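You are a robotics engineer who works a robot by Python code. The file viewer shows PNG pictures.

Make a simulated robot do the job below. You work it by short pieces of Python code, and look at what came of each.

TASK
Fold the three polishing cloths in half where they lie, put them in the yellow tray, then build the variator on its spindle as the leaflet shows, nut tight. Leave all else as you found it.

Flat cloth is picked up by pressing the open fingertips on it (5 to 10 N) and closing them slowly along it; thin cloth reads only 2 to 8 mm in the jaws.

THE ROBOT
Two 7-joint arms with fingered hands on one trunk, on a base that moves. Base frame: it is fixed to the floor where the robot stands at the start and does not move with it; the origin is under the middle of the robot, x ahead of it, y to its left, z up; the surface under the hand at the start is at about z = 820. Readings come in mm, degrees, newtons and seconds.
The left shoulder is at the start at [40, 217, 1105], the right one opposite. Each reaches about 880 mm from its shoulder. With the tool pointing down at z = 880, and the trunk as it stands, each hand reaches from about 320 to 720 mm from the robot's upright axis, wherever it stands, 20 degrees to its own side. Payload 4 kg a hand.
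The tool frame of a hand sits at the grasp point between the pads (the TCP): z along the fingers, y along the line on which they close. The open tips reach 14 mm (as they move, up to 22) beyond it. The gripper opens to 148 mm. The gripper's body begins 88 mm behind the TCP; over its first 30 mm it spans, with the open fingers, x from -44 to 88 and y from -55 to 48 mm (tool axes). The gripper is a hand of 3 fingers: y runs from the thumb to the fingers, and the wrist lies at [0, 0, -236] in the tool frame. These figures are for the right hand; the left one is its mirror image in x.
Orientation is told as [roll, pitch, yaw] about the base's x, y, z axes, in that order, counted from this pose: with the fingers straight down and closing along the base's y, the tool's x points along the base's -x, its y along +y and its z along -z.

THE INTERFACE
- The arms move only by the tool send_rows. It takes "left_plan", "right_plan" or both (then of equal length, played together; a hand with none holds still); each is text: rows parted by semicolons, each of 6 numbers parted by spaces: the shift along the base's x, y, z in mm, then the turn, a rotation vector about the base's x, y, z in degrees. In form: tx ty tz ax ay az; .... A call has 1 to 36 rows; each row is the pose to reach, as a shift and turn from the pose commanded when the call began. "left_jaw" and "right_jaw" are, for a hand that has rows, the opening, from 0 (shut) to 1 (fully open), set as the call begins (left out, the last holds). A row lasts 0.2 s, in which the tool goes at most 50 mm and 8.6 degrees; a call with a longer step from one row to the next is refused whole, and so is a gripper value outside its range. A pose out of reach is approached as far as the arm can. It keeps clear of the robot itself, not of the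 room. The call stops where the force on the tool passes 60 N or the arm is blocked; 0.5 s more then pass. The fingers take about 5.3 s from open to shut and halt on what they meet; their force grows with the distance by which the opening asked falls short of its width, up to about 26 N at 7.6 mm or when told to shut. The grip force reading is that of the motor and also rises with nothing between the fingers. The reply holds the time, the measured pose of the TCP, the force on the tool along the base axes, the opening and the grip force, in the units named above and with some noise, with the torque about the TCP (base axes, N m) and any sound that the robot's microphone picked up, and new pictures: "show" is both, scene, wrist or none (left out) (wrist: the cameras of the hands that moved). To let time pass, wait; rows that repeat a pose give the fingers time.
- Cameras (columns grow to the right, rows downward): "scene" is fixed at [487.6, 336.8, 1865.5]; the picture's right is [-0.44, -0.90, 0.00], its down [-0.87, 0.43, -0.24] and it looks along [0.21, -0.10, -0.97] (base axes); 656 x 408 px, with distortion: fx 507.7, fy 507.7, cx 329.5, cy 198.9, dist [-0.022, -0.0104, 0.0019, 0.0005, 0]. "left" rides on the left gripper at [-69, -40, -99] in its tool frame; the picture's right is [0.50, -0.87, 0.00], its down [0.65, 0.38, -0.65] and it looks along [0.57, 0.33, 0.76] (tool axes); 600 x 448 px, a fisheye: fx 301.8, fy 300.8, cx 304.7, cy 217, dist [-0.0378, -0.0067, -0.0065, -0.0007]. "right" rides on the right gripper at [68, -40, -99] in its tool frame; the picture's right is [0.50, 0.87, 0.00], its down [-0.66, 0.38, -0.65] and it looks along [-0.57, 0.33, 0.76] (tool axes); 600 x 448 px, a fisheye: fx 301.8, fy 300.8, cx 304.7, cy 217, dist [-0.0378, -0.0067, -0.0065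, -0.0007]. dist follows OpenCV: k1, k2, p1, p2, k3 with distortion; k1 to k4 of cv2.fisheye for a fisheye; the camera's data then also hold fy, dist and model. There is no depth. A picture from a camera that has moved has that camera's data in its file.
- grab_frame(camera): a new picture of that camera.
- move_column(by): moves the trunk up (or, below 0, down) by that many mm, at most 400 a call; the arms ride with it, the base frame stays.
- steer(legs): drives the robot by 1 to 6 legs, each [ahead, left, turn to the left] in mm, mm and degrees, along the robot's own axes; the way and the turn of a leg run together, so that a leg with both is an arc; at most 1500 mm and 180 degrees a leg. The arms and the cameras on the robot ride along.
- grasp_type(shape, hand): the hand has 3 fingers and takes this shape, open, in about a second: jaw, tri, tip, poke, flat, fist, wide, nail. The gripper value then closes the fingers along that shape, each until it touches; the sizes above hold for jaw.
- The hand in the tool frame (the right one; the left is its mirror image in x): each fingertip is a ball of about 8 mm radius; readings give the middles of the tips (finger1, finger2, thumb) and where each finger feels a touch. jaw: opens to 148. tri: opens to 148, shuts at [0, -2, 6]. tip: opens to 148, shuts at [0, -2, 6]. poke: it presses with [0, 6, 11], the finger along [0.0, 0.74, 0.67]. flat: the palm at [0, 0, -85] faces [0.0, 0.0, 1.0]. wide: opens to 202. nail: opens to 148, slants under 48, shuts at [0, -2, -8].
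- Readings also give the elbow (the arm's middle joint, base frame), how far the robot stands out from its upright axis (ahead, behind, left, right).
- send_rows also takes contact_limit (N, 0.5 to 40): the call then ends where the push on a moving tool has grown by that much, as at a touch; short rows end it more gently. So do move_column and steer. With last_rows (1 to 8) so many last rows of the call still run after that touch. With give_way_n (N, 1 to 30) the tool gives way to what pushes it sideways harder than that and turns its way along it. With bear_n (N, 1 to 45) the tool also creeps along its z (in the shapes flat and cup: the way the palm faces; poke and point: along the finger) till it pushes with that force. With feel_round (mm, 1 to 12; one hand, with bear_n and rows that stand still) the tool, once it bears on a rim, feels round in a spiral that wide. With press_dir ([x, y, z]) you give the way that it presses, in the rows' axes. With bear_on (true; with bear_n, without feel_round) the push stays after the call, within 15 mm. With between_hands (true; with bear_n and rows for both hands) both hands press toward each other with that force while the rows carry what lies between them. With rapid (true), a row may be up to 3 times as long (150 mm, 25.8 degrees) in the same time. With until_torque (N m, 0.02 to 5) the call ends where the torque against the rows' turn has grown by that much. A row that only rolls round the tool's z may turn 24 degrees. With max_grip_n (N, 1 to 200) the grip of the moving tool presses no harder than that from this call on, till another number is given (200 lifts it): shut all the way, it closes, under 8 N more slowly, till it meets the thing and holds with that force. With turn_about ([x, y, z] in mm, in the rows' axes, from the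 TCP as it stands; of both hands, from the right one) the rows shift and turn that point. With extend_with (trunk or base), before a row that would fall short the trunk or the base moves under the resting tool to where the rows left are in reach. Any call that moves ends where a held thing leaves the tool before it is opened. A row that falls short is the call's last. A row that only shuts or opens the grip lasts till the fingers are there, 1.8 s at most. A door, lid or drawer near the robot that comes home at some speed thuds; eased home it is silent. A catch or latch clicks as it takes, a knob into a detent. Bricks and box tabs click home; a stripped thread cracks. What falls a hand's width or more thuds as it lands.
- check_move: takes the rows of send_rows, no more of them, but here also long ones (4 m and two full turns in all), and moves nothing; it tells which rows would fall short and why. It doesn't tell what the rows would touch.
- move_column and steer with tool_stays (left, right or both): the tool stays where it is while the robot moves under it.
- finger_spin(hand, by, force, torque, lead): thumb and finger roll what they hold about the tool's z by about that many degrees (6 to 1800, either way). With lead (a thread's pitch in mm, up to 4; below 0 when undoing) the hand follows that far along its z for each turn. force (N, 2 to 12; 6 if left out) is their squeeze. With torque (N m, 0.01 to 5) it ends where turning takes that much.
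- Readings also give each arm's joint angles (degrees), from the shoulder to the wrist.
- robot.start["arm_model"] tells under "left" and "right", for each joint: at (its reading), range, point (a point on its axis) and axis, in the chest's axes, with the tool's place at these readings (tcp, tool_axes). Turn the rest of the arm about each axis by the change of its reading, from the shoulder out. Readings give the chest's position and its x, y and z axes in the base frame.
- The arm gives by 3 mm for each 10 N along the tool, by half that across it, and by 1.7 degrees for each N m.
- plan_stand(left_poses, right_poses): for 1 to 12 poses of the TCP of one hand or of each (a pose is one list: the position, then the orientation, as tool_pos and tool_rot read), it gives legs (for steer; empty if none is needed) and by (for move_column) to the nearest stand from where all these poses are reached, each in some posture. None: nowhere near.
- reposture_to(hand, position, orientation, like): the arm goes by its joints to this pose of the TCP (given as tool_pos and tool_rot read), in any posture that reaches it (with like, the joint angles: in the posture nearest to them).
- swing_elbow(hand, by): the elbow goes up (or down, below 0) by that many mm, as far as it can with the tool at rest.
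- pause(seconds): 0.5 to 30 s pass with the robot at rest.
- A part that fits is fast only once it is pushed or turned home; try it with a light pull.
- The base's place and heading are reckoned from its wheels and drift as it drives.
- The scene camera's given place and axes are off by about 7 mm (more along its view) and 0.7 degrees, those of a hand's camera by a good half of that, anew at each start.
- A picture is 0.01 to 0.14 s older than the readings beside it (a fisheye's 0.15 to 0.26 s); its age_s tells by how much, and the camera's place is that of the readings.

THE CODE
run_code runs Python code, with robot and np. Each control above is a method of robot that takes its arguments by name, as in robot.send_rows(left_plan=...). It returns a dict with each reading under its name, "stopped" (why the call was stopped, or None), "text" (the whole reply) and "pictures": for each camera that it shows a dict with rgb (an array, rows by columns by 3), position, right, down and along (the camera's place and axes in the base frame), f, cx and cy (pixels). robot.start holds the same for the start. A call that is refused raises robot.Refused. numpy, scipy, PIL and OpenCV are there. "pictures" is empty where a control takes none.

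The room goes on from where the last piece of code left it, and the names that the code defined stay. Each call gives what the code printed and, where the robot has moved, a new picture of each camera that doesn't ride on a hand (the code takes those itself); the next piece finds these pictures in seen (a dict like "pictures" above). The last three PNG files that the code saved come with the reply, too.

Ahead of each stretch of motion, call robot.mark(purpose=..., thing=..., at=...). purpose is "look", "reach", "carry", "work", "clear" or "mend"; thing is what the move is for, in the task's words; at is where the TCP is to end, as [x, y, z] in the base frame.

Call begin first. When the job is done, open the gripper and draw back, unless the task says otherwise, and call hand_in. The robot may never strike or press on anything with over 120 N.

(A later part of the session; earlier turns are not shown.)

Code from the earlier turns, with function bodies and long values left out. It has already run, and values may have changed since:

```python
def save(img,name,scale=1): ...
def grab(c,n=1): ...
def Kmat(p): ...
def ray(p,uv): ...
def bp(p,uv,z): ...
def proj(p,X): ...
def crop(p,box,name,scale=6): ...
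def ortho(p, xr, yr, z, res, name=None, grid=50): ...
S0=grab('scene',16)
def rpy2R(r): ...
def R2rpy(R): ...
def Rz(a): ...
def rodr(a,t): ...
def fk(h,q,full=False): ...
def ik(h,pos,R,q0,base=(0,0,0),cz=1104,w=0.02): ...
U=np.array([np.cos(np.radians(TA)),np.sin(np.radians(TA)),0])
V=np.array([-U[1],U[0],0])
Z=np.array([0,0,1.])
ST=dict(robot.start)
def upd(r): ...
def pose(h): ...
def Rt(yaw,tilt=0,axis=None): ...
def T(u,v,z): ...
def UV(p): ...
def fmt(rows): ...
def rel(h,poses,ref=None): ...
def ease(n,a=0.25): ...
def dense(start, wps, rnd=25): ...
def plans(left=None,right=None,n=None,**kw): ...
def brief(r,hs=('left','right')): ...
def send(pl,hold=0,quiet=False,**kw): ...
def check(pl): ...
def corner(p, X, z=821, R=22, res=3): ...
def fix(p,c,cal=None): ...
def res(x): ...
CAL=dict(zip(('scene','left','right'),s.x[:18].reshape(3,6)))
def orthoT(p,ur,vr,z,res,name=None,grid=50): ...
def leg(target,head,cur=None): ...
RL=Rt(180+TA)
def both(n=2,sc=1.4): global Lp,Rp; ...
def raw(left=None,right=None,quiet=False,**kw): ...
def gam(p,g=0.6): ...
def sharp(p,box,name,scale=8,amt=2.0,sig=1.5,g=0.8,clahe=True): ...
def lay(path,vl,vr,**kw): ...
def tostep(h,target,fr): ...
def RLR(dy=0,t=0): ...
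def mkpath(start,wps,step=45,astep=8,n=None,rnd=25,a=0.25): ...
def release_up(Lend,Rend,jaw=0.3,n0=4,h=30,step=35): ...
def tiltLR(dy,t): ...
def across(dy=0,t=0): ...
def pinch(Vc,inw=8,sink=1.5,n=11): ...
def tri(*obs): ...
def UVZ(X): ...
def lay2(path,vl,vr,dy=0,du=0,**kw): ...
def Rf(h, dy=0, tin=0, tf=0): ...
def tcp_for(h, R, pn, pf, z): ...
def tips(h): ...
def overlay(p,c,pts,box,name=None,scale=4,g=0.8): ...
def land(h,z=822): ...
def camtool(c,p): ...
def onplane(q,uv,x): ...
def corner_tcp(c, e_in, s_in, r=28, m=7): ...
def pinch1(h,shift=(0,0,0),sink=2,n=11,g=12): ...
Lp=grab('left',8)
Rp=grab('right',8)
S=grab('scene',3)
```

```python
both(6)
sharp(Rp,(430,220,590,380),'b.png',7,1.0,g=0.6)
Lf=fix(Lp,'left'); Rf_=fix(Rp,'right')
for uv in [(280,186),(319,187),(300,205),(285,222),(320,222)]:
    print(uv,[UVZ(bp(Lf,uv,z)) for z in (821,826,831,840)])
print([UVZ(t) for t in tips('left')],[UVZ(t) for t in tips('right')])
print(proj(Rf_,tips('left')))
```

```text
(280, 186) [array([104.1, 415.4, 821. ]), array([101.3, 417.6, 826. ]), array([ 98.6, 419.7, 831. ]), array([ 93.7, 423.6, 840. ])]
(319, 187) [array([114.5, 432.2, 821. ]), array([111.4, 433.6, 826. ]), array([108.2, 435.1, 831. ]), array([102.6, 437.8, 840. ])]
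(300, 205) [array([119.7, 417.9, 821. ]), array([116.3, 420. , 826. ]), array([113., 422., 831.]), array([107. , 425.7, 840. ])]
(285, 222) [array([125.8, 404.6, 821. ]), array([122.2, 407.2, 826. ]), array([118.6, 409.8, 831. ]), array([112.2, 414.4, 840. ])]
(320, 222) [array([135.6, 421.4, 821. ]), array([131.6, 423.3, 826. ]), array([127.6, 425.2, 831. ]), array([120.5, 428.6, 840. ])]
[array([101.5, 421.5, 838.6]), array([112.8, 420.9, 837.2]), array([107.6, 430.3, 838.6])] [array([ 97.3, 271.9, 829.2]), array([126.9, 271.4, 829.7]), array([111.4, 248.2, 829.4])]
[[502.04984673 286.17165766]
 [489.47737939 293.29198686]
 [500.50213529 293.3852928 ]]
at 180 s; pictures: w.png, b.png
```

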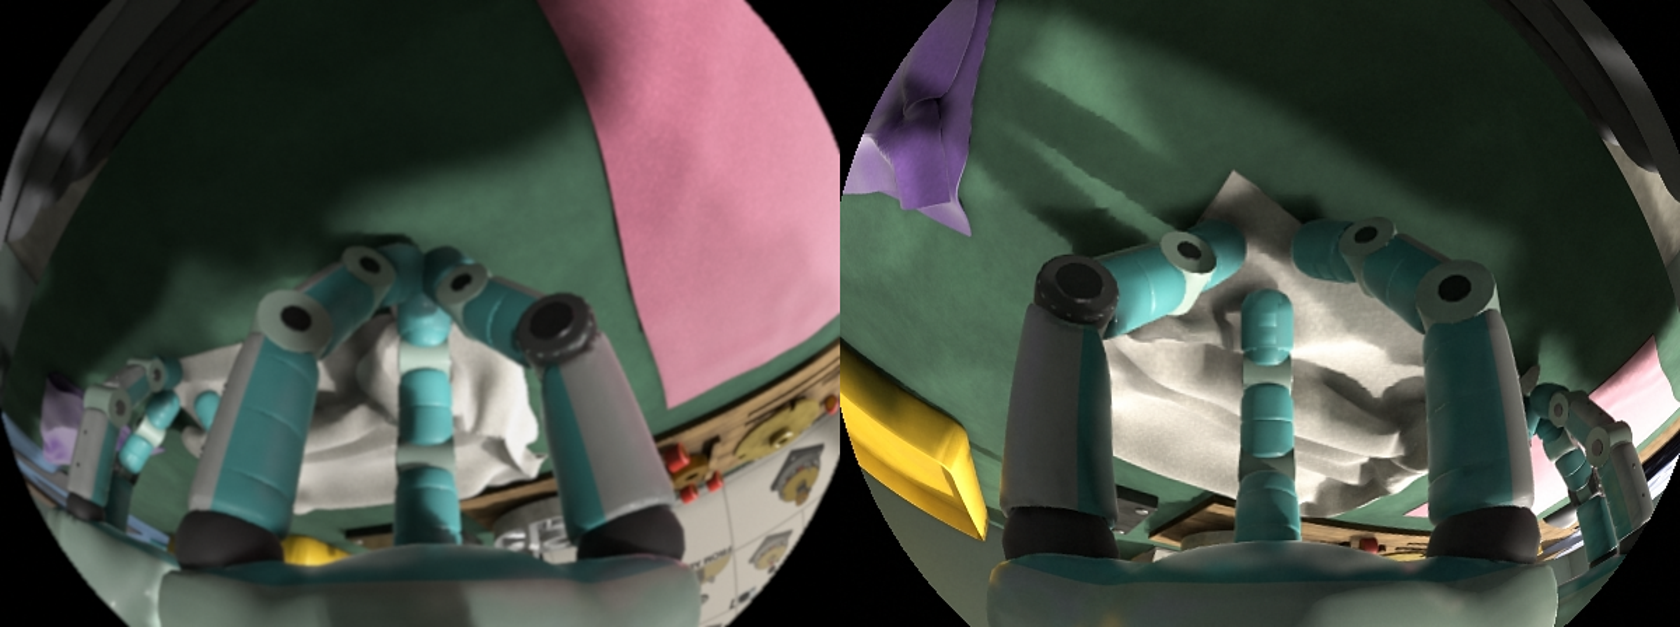

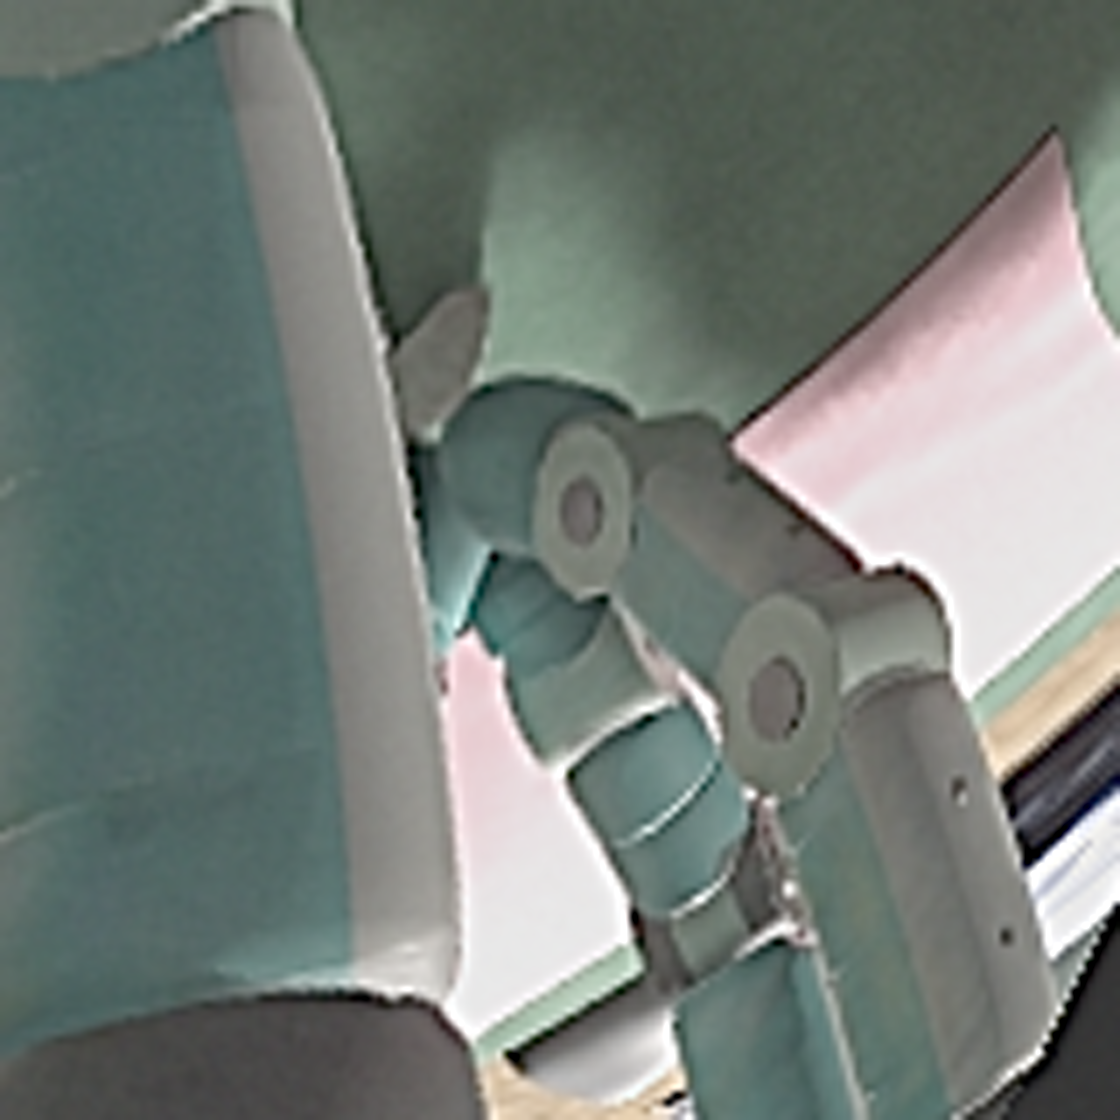

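```python
for uv in [(280,186),(319,187)]:
    X,e=tri((Lf,uv),(Rf_,(499.3,261.4))); print(UVZ(X),e)
for uv in [(499.3,261.4),(486,271),(490,282)]:
    print(uv,[UVZ(bp(Rf_,uv,z)) for z in (821,826,831)])
```

```text
[ 97.6 417.5 824.3] [4.068180849019972, 4.068180849019791]
[105.4 432.2 818.7] [8.92061069529234, 8.92061069529243]
(499.3, 261.4) [array([ 94.7, 419.8, 821. ]), array([ 92.4, 411.2, 826. ]), array([ 90.1, 402.6, 831. ])]
(486, 271) [array([107.3, 418.1, 821. ]), array([104.5, 409.6, 826. ]), array([101.6, 401.1, 831. ])]
(490, 282) [array([114.2, 436.7, 821. ]), array([111. , 427.4, 826. ]), array([107.9, 418.1, 831. ])]
at 180 s; pictures: none, as the robot has not moved
```

```python
robot.mark(purpose='mend',thing='white polishing cloth',at=list(map(float,T(66,440,834))))
tg=T(118,421,834)
d=tg-pose('left')[0]
r=raw(left=[[d[0]*.7,d[1]*.7,-2],[d[0],d[1],-6],[d[0],d[1],-10],d,d])
print([UVZ(t) for t in tips('left')])
```

```text
t 181.3 stopped None
  left [576.7, 350.8, 838.4] [0.0, 0.0, 172.6] F [4.5, 3.0, 13.0] T [-0.59, 0.71, -0.01] open 0.0 grip 11.8 q [83.5, 30.7, -88.4, 127.7, -132.4, 112.5, 149.8]
  extra {"left joints allow a turn about the tool's z of": [340.0, -50.0]}
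[array([112.2, 417. , 830. ]), array([123.6, 416.8, 830. ]), array([118.4, 425.8, 830. ])]
at 181 s; pictures: scene
```

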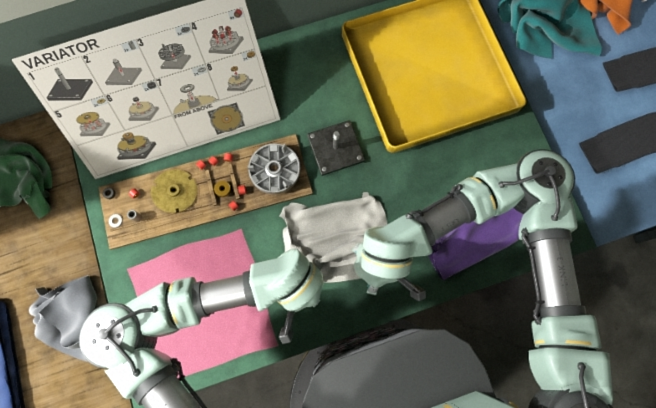

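```python
fr=[0.08,0.25,0.45,0.65,0.85,0.97,1]
dl=-52*U+20*V+1*Z; dr=-37*U-28*V
r=raw(left=[dl*f for f in fr],right=[dr*f for f in fr])
both(2)
S=grab('scene',2)
orthoT(S,(-50,350),(100,550),821,2.5,'o.png',50)
print(UVZ(pose('left')[0]),UVZ(pose('right')[0]))
```

```text
t 185.3 stopped None
  left [530.4, 375.3, 837.7] [0.4, 0.4, 172.6] F [9.1, -0.3, 8.4] T [-0.5, 0.75, -0.02] open 0.0 grip 12.2 q [81.8, 33.5, -87.6, 139.4, -134.8, 114.6, 157.5]
  right [511.7, 174.2, 835.6] [0.3, -0.2, -7.2] F [3.2, 1.4, 6.8] T [0.05, 0.02, 0.01] open 18.8 grip 0.0 q [82.5, 27.9, -88.9, 135.5, -134.3, 113.6, 159.9]
  extra {'right_touch': [[13.6, 10.2, 15.8], None, None], "left joints allow a turn about the tool's z of": [360.0, -40.0], "right joints allow a turn about the tool's z of": [40.0, -360.0]}
[ 69.4 439.7 837.7] [ 76.4 237.8 835.6]
at 186 s; pictures: scene, w.png, o.png
```

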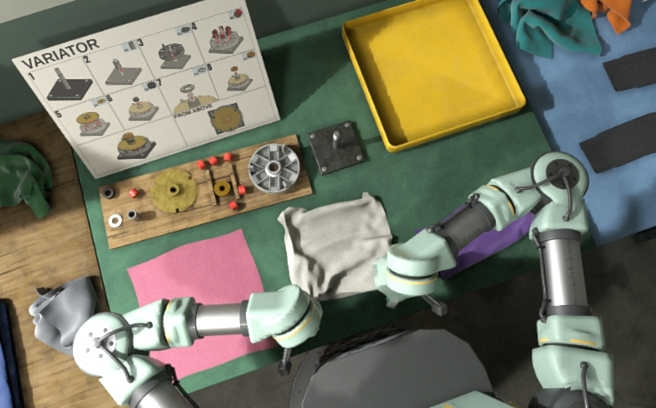

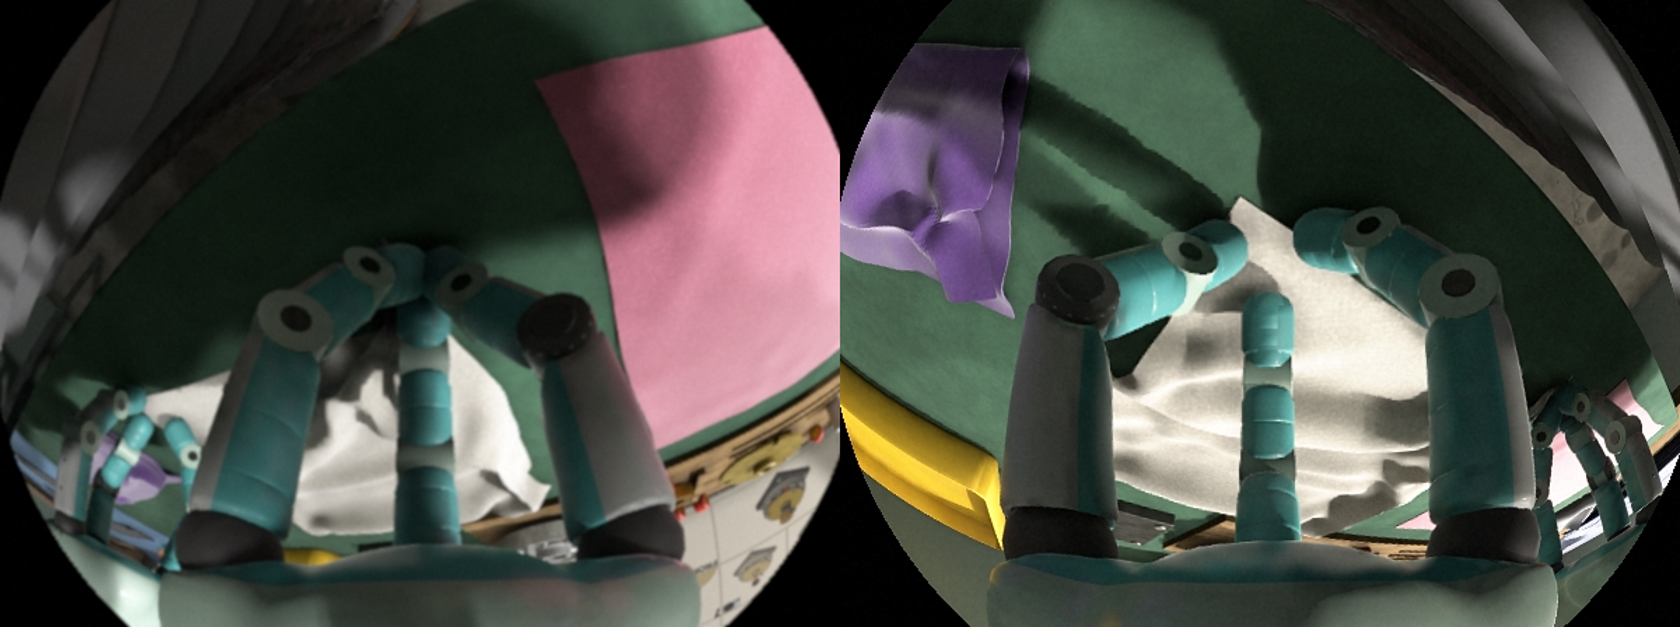

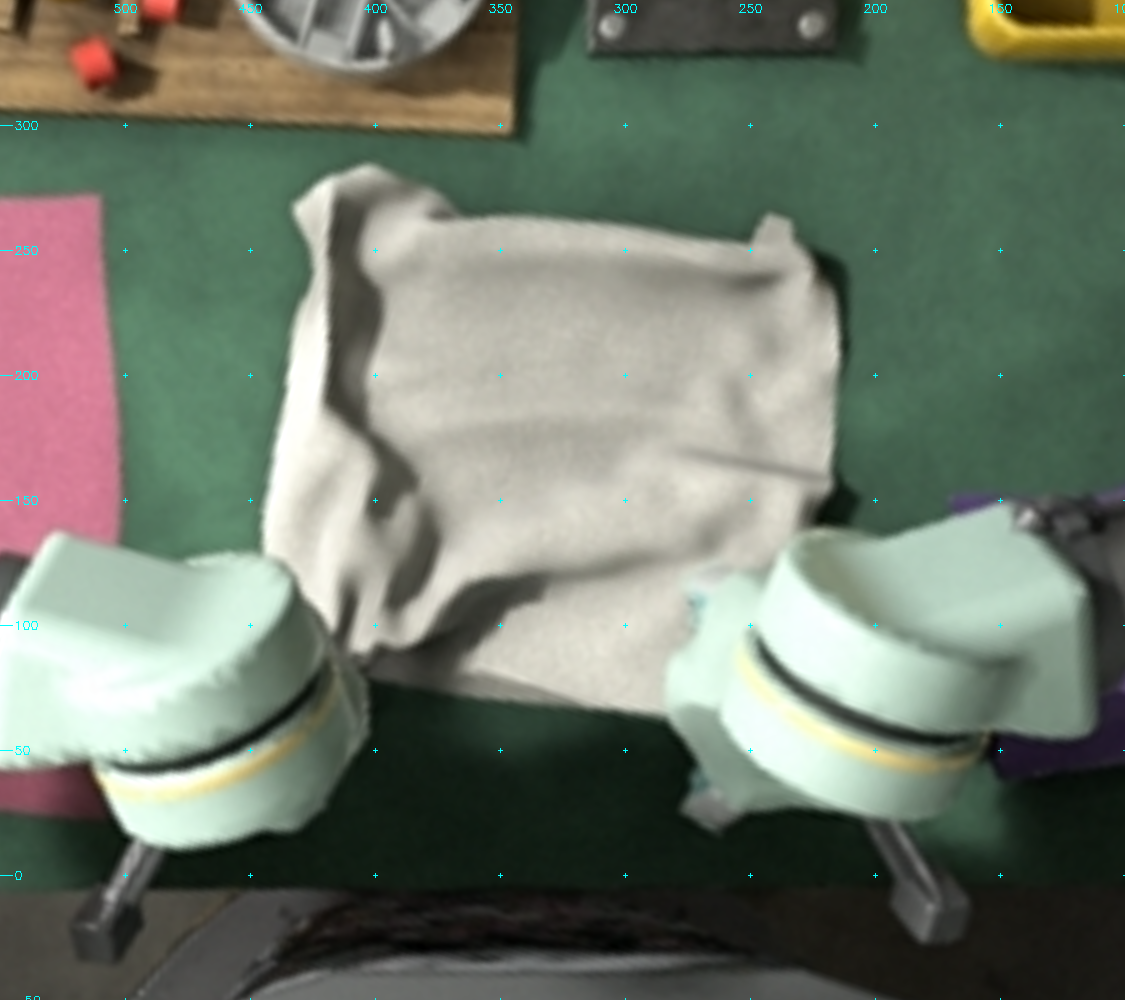

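```python
orthoT(S0,(-50,350),(-200,550),821,1.6,'o.png',50)
orthoT(fix(Rp,'right'),(20,300),(170,460),822,3,'a.png',50)
orthoT(fix(Lp,'left'),(20,300),(200,490),822,3,'b.png',50)
```

```text
at 186 s; pictures: o.png, a.png, b.png
```

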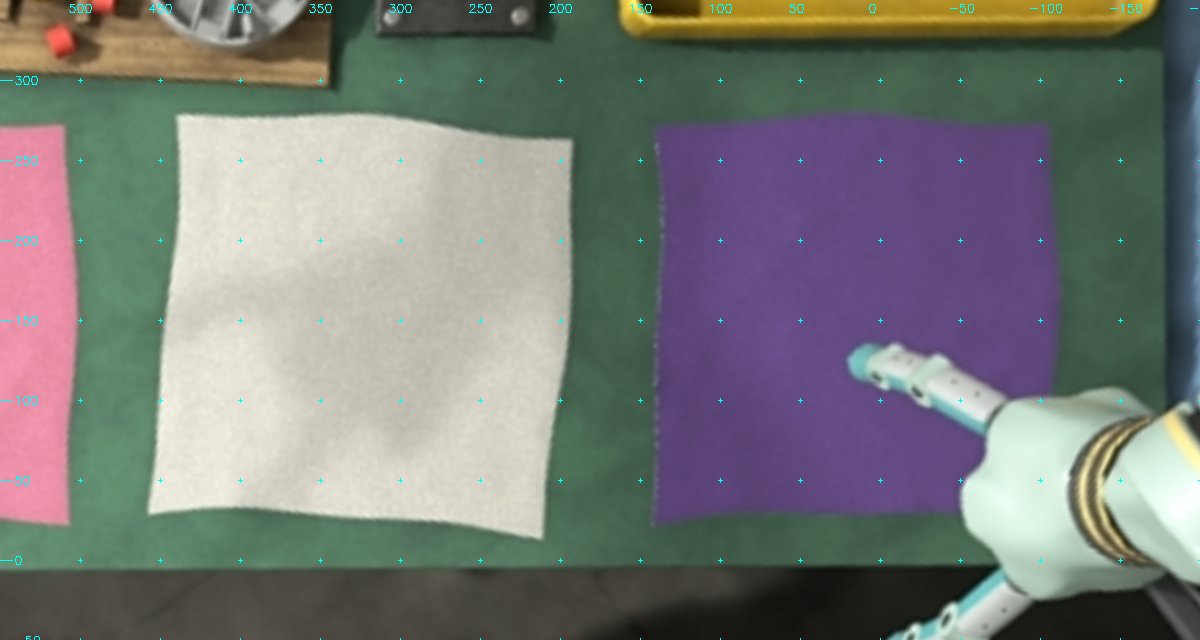

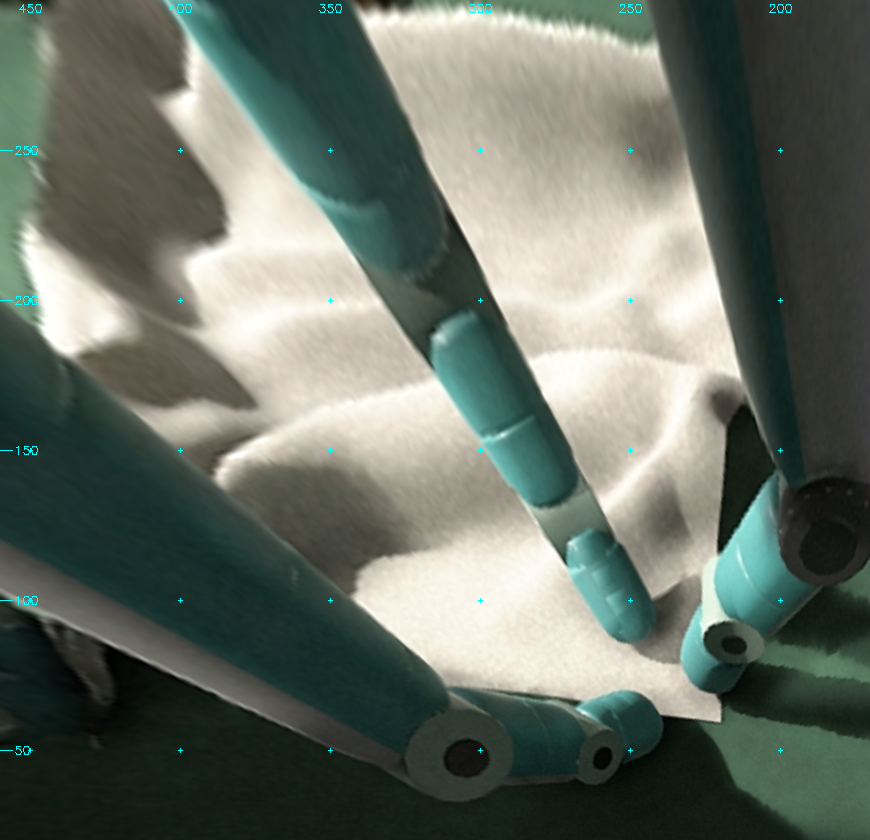

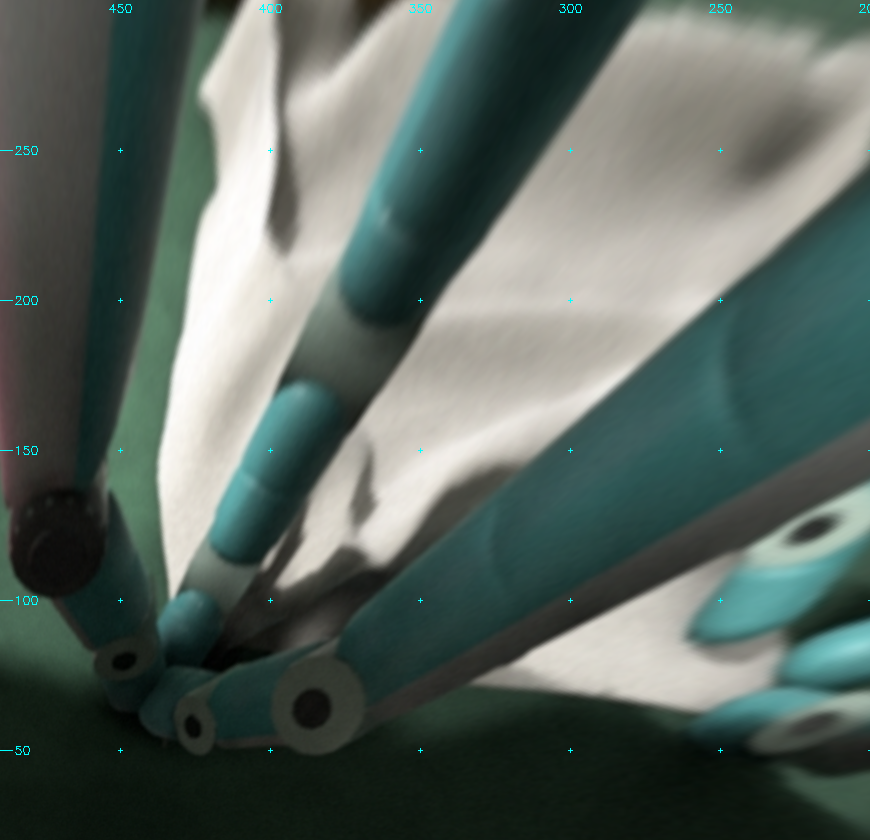

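```python
robot.mark(purpose='mend',thing='white polishing cloth',at=list(map(float,T(62,472,837))))
fr=[0.12,0.38,0.68,0.92,1]
dl=-6*U+34*V-0.5*Z
r=raw(left=[dl*f for f in fr],right=[-1*Z*min(1,3*f) for f in fr])
both(2)
S=grab('scene',2)
orthoT(S,(-50,350),(100,550),821,2.5,'o.png',50)
print(UVZ(pose('left')[0]),UVZ(pose('right')[0]))
```

```text
t 187.8 stopped None
  left [526.4, 409.9, 837.4] [0.5, 0.2, 172.4] F [3.2, -1.4, 8.9] T [-0.67, 0.65, -0.05] open 0.0 grip 11.7 q [81.5, 40.3, -87.7, 142.7, -134.2, 113.5, 154.4]
  right [511.0, 173.6, 835.5] [0.2, -0.3, -7.2] F [1.6, 2.2, 8.1] T [0.02, -0.07, 0.0] open 17.8 grip 0.1 q [82.5, 28.0, -89.0, 135.4, -134.3, 113.6, 159.7]
  extra {'left_touch': [None, [2.9, 3.4, 13.6], None], "left joints allow a turn about the tool's z of": [360.0, -50.0], "right joints allow a turn about the tool's z of": [40.0, -360.0]}
[ 61.  473.5 837.4] [ 75.8 237.1 835.5]
at 189 s; pictures: scene, w.png, o.png
```

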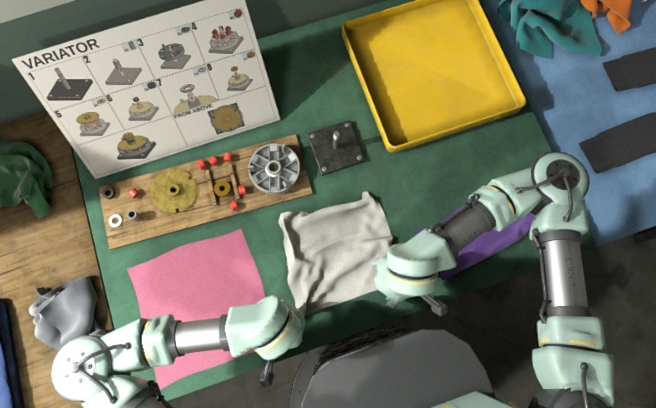

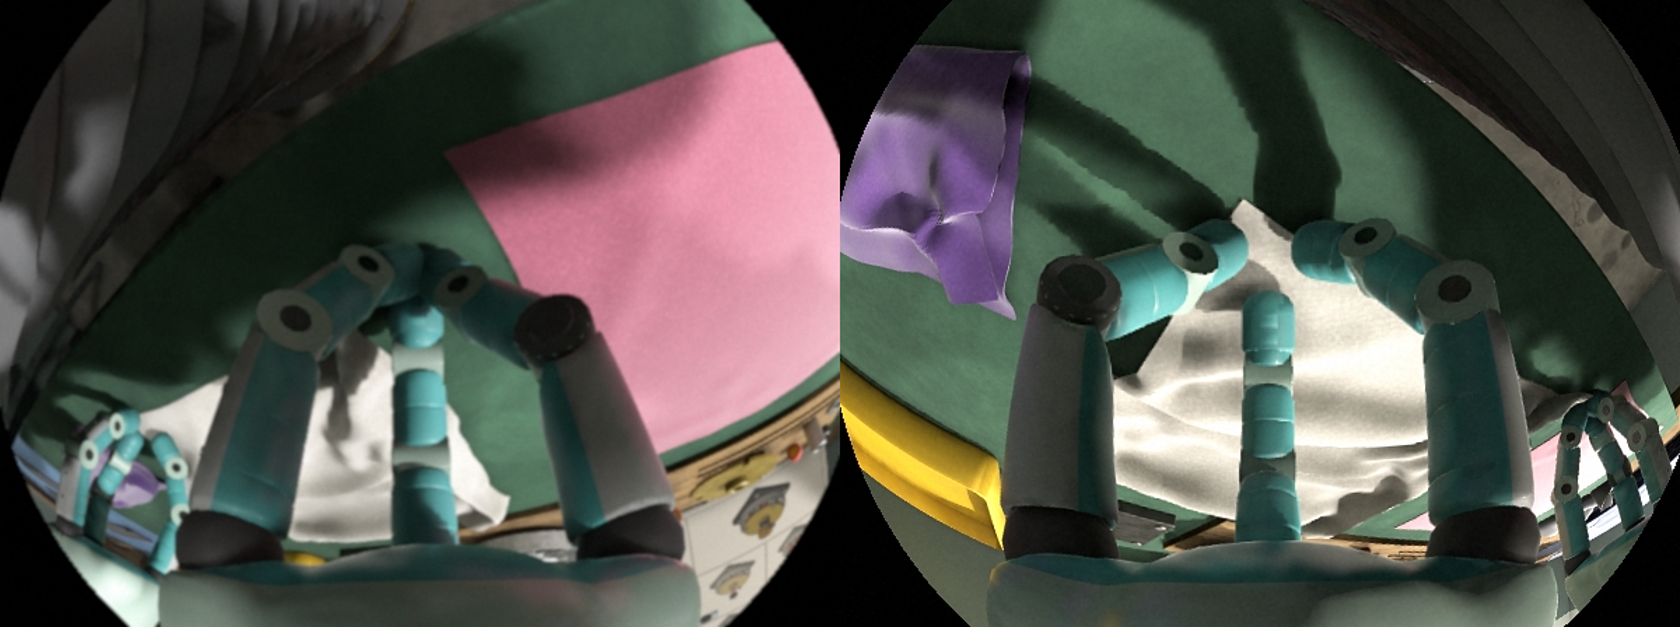

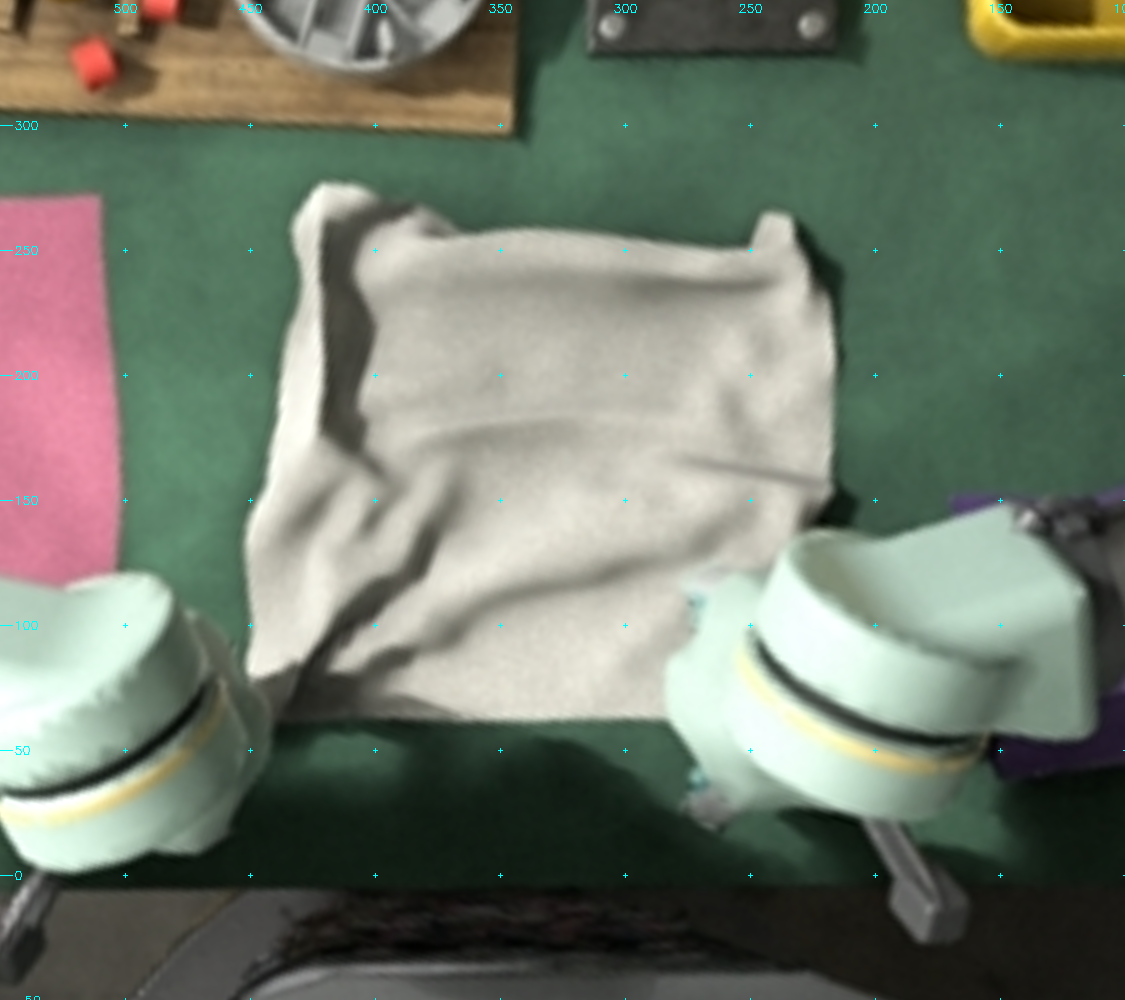

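```python
robot.mark(purpose='mend',thing='white polishing cloth',at=list(map(float,T(235,425,885))))
p,R=pose('left')
pl=plans(left=[(p+Z*40,RL),(T(140,450,900),RL),(T(225,428,890),RL)],step=42)
r=send(pl,left_jaw=0.12)
both(3)
sharp(Lp,(150,60,470,380),'a.png',3.4,1.0)
S=grab('scene',2)
orthoT(S,(-50,350),(100,550),821,2.5,'o.png',50)
```

```text
t 190.9 stopped None
  left [683.1, 345.9, 886.9] [-0.3, -0.6, 172.9] F [4.7, 2.1, 2.0] T [-0.47, 0.77, -0.01] open 16.9 grip 0.0 q [91.1, 28.8, -87.8, 104.6, -125.4, 113.5, 128.7]
  extra {"left joints allow a turn about the tool's z of": [310.0, -70.0]}
at 191 s; pictures: scene, w.png, a.png, o.png
```

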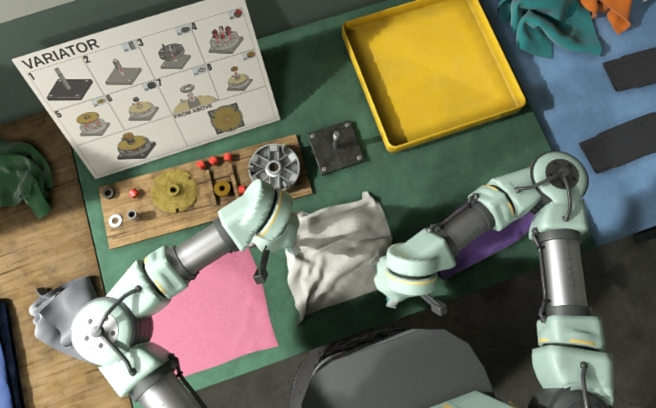

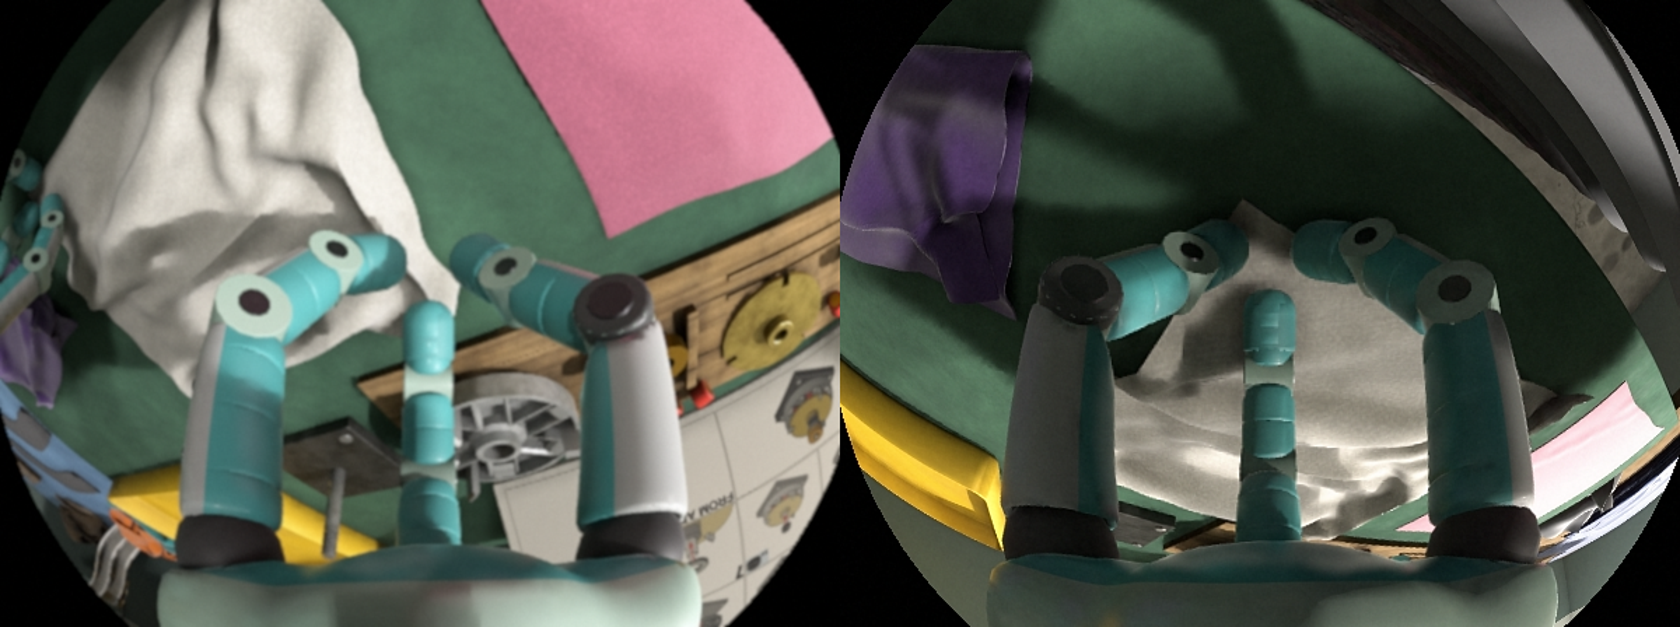

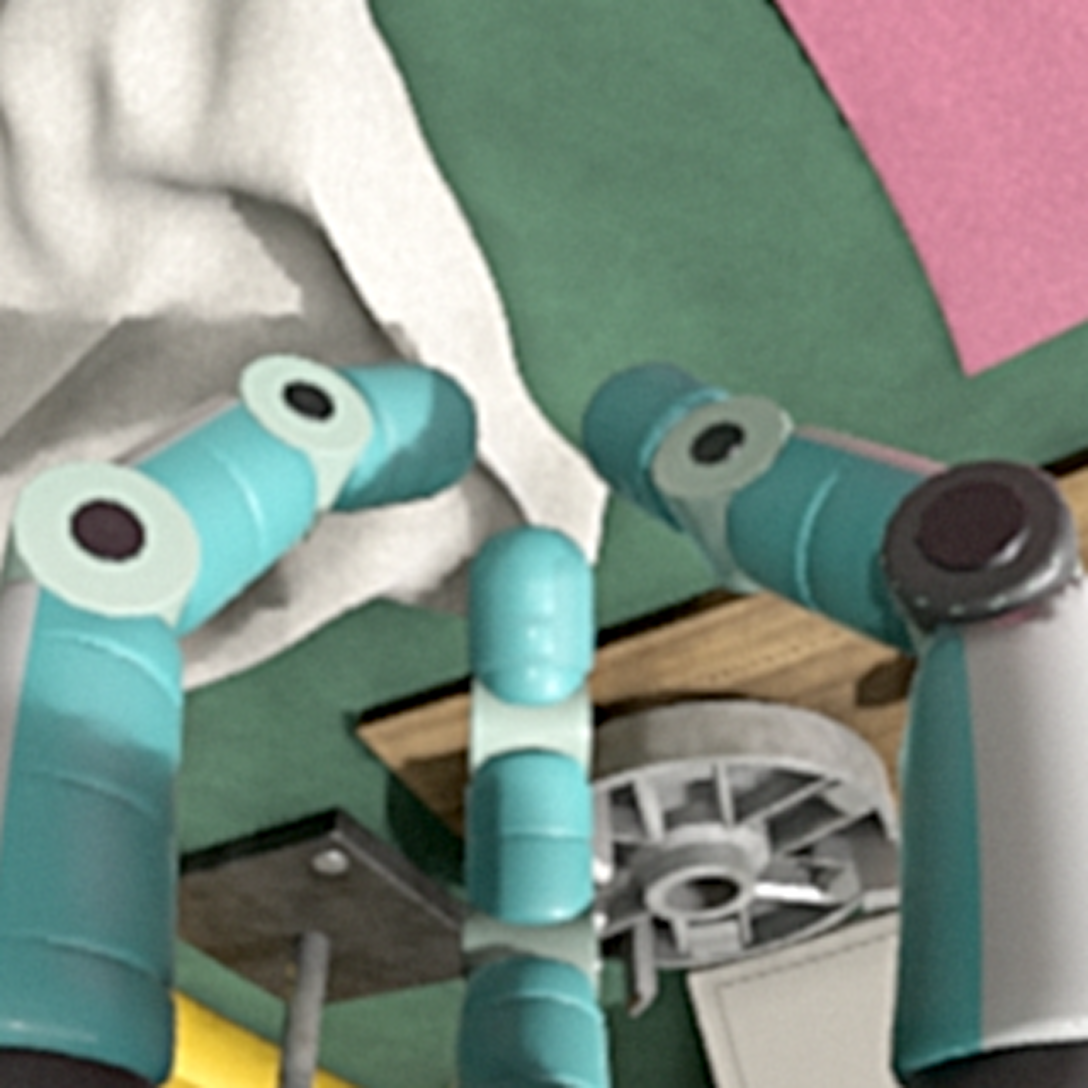

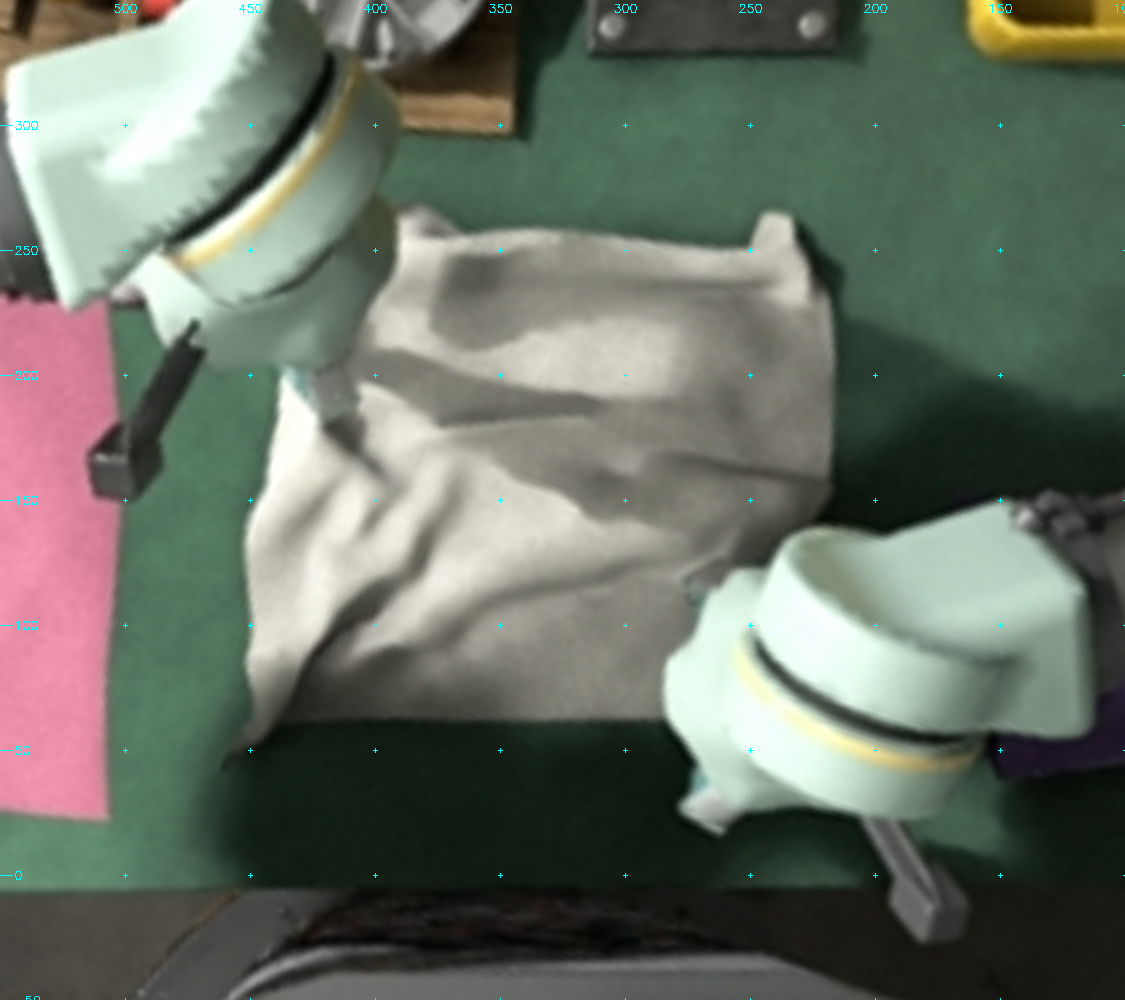

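```python
Lf=fix(Lp,'left')
orthoT(Lf,(100,320),(330,520),822,4,'a.png',20)
def zp(x,y,box=(150,60),s=3.4): return (box[0]+x/s,box[1]+y/s)
for q in [(370,0),(440,170),(500,300),(520,385),(607,490),(595,565),(315,200),(400,335),(480,460),(525,520),(380,598)]:
    print(q,[UVZ(bp(Lf,zp(*q),z)) for z in (822,835,845)])
print(UVZ(bp(Lf,zp(968,376),821)))
```

```text
(370, 0) [array([164.8, 437.3, 822. ]), array([163.8, 440. , 835. ]), array([163.1, 442.2, 845. ])]
(440, 170) [array([196.5, 431. , 822. ]), array([193.1, 434.2, 835. ]), array([190.5, 436.7, 845. ])]
(500, 300) [array([223.4, 427. , 822. ]), array([217.8, 430.5, 835. ]), array([213.6, 433.3, 845. ])]
(520, 385) [array([240.9, 421. , 822. ]), array([233.9, 425.1, 835. ]), array([228.6, 428.2, 845. ])]
(607, 490) [array([271.3, 423.9, 822. ]), array([262. , 427.7, 835. ]), array([254.9, 430.7, 845. ])]
(595, 565) [array([288.4, 412.4, 822. ]), array([277.7, 417.1, 835. ]), array([269.5, 420.8, 845. ])]
(315, 200) [array([189.8, 409.6, 822. ]), array([186.9, 414.5, 835. ]), array([184.7, 418.3, 845. ])]
(400, 335) [array([220.3, 407.4, 822. ]), array([215. , 412.5, 835. ]), array([210.9, 416.5, 845. ])]
(480, 460) [array([252.1, 405.4, 822. ]), array([244.3, 410.7, 835. ]), array([238.3, 414.7, 845. ])]
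(525, 520) [array([270. , 405.5, 822. ]), array([260.7, 410.8, 835. ]), array([253.7, 414.8, 845. ])]
(380, 598) [array([273.5, 366.2, 822. ]), array([264. , 374.5, 835. ]), array([256.7, 381. , 845. ])]
[282.  501.3 821. ]
at 191 s; pictures: a.png
```

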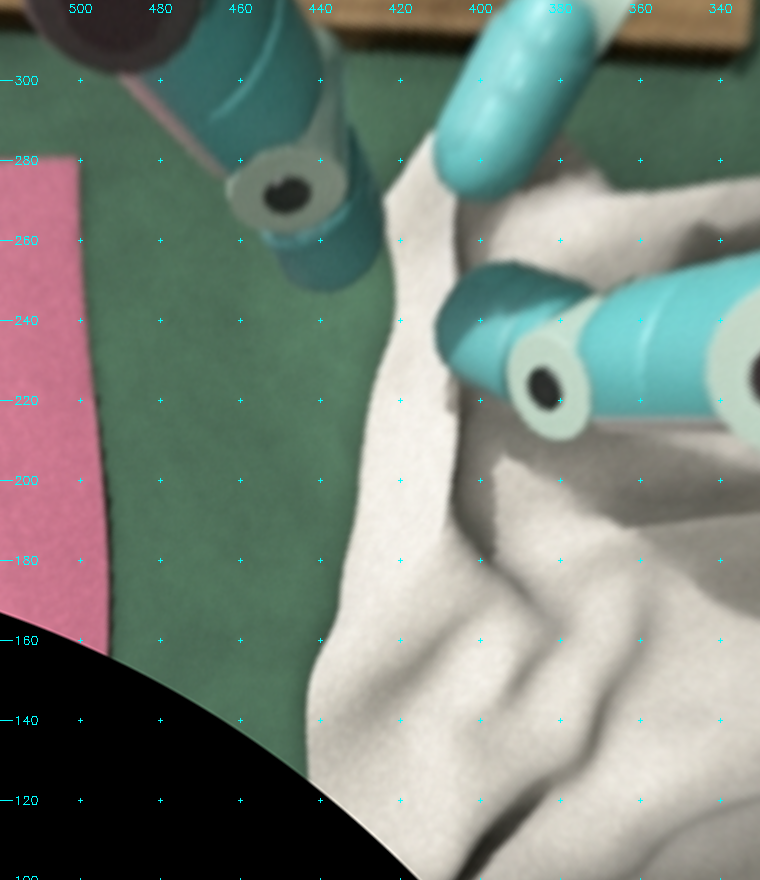

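```python
robot.mark(purpose='mend',thing='white polishing cloth',at=list(map(float,T(268,462,836))))
pl=plans(left=[(T(245,424,865),RL),(T(246,423.5,832.5),RL)],step=18)
r=send(pl,hold=1)
fr=[0.08,0.25,0.47,0.7,0.9,1]
r=raw(left=[(22*U+40*V)*f for f in fr],right=[(-14*U)*f for f in fr])
both(2)
S=fix(grab('scene',2),'scene')
orthoT(S,(-50,350),(100,550),821,2.5,'o.png',50)
print(UVZ(pose('left')[0]),UVZ(pose('right')[0]))
```

```text
t 192.3 stopped None
  left [703.0, 336.8, 835.0] [0.0, 0.0, 172.9] F [3.9, 2.9, 8.0] T [-0.55, 0.8, -0.02] open 17.4 grip 0.0 q [85.7, 26.9, -89.6, 99.3, -128.9, 108.2, 128.0]
  extra {"left joints allow a turn about the tool's z of": [310.0, -70.0]}
t 194.1 stopped None
  left [729.8, 371.2, 834.4] [0.1, 0.3, 172.7] F [2.0, -0.7, 7.6] T [-0.46, 0.66, -0.04] open 16.9 grip 0.0 q [86.1, 30.9, -90.1, 96.2, -127.8, 106.6, 121.5]
  right [499.6, 174.8, 835.3] [0.2, -0.6, -7.2] F [6.7, -2.0, 9.5] T [-0.11, -0.06, 0.12] open 19.3 grip 6.4 q [82.2, 27.3, -89.0, 138.0, -135.3, 114.6, 162.4]
  extra {'left_touch': [None, None, [-2.0, -17.1, 14.8]], "left joints allow a turn about the tool's z of": [300.0, -70.0], "right joints allow a turn about the tool's z of": [40.0, -360.0]}
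[267.7 460.9 834.4] [ 64.3 236.9 835.3]
at 194 s; pictures: scene, w.png, o.png
```

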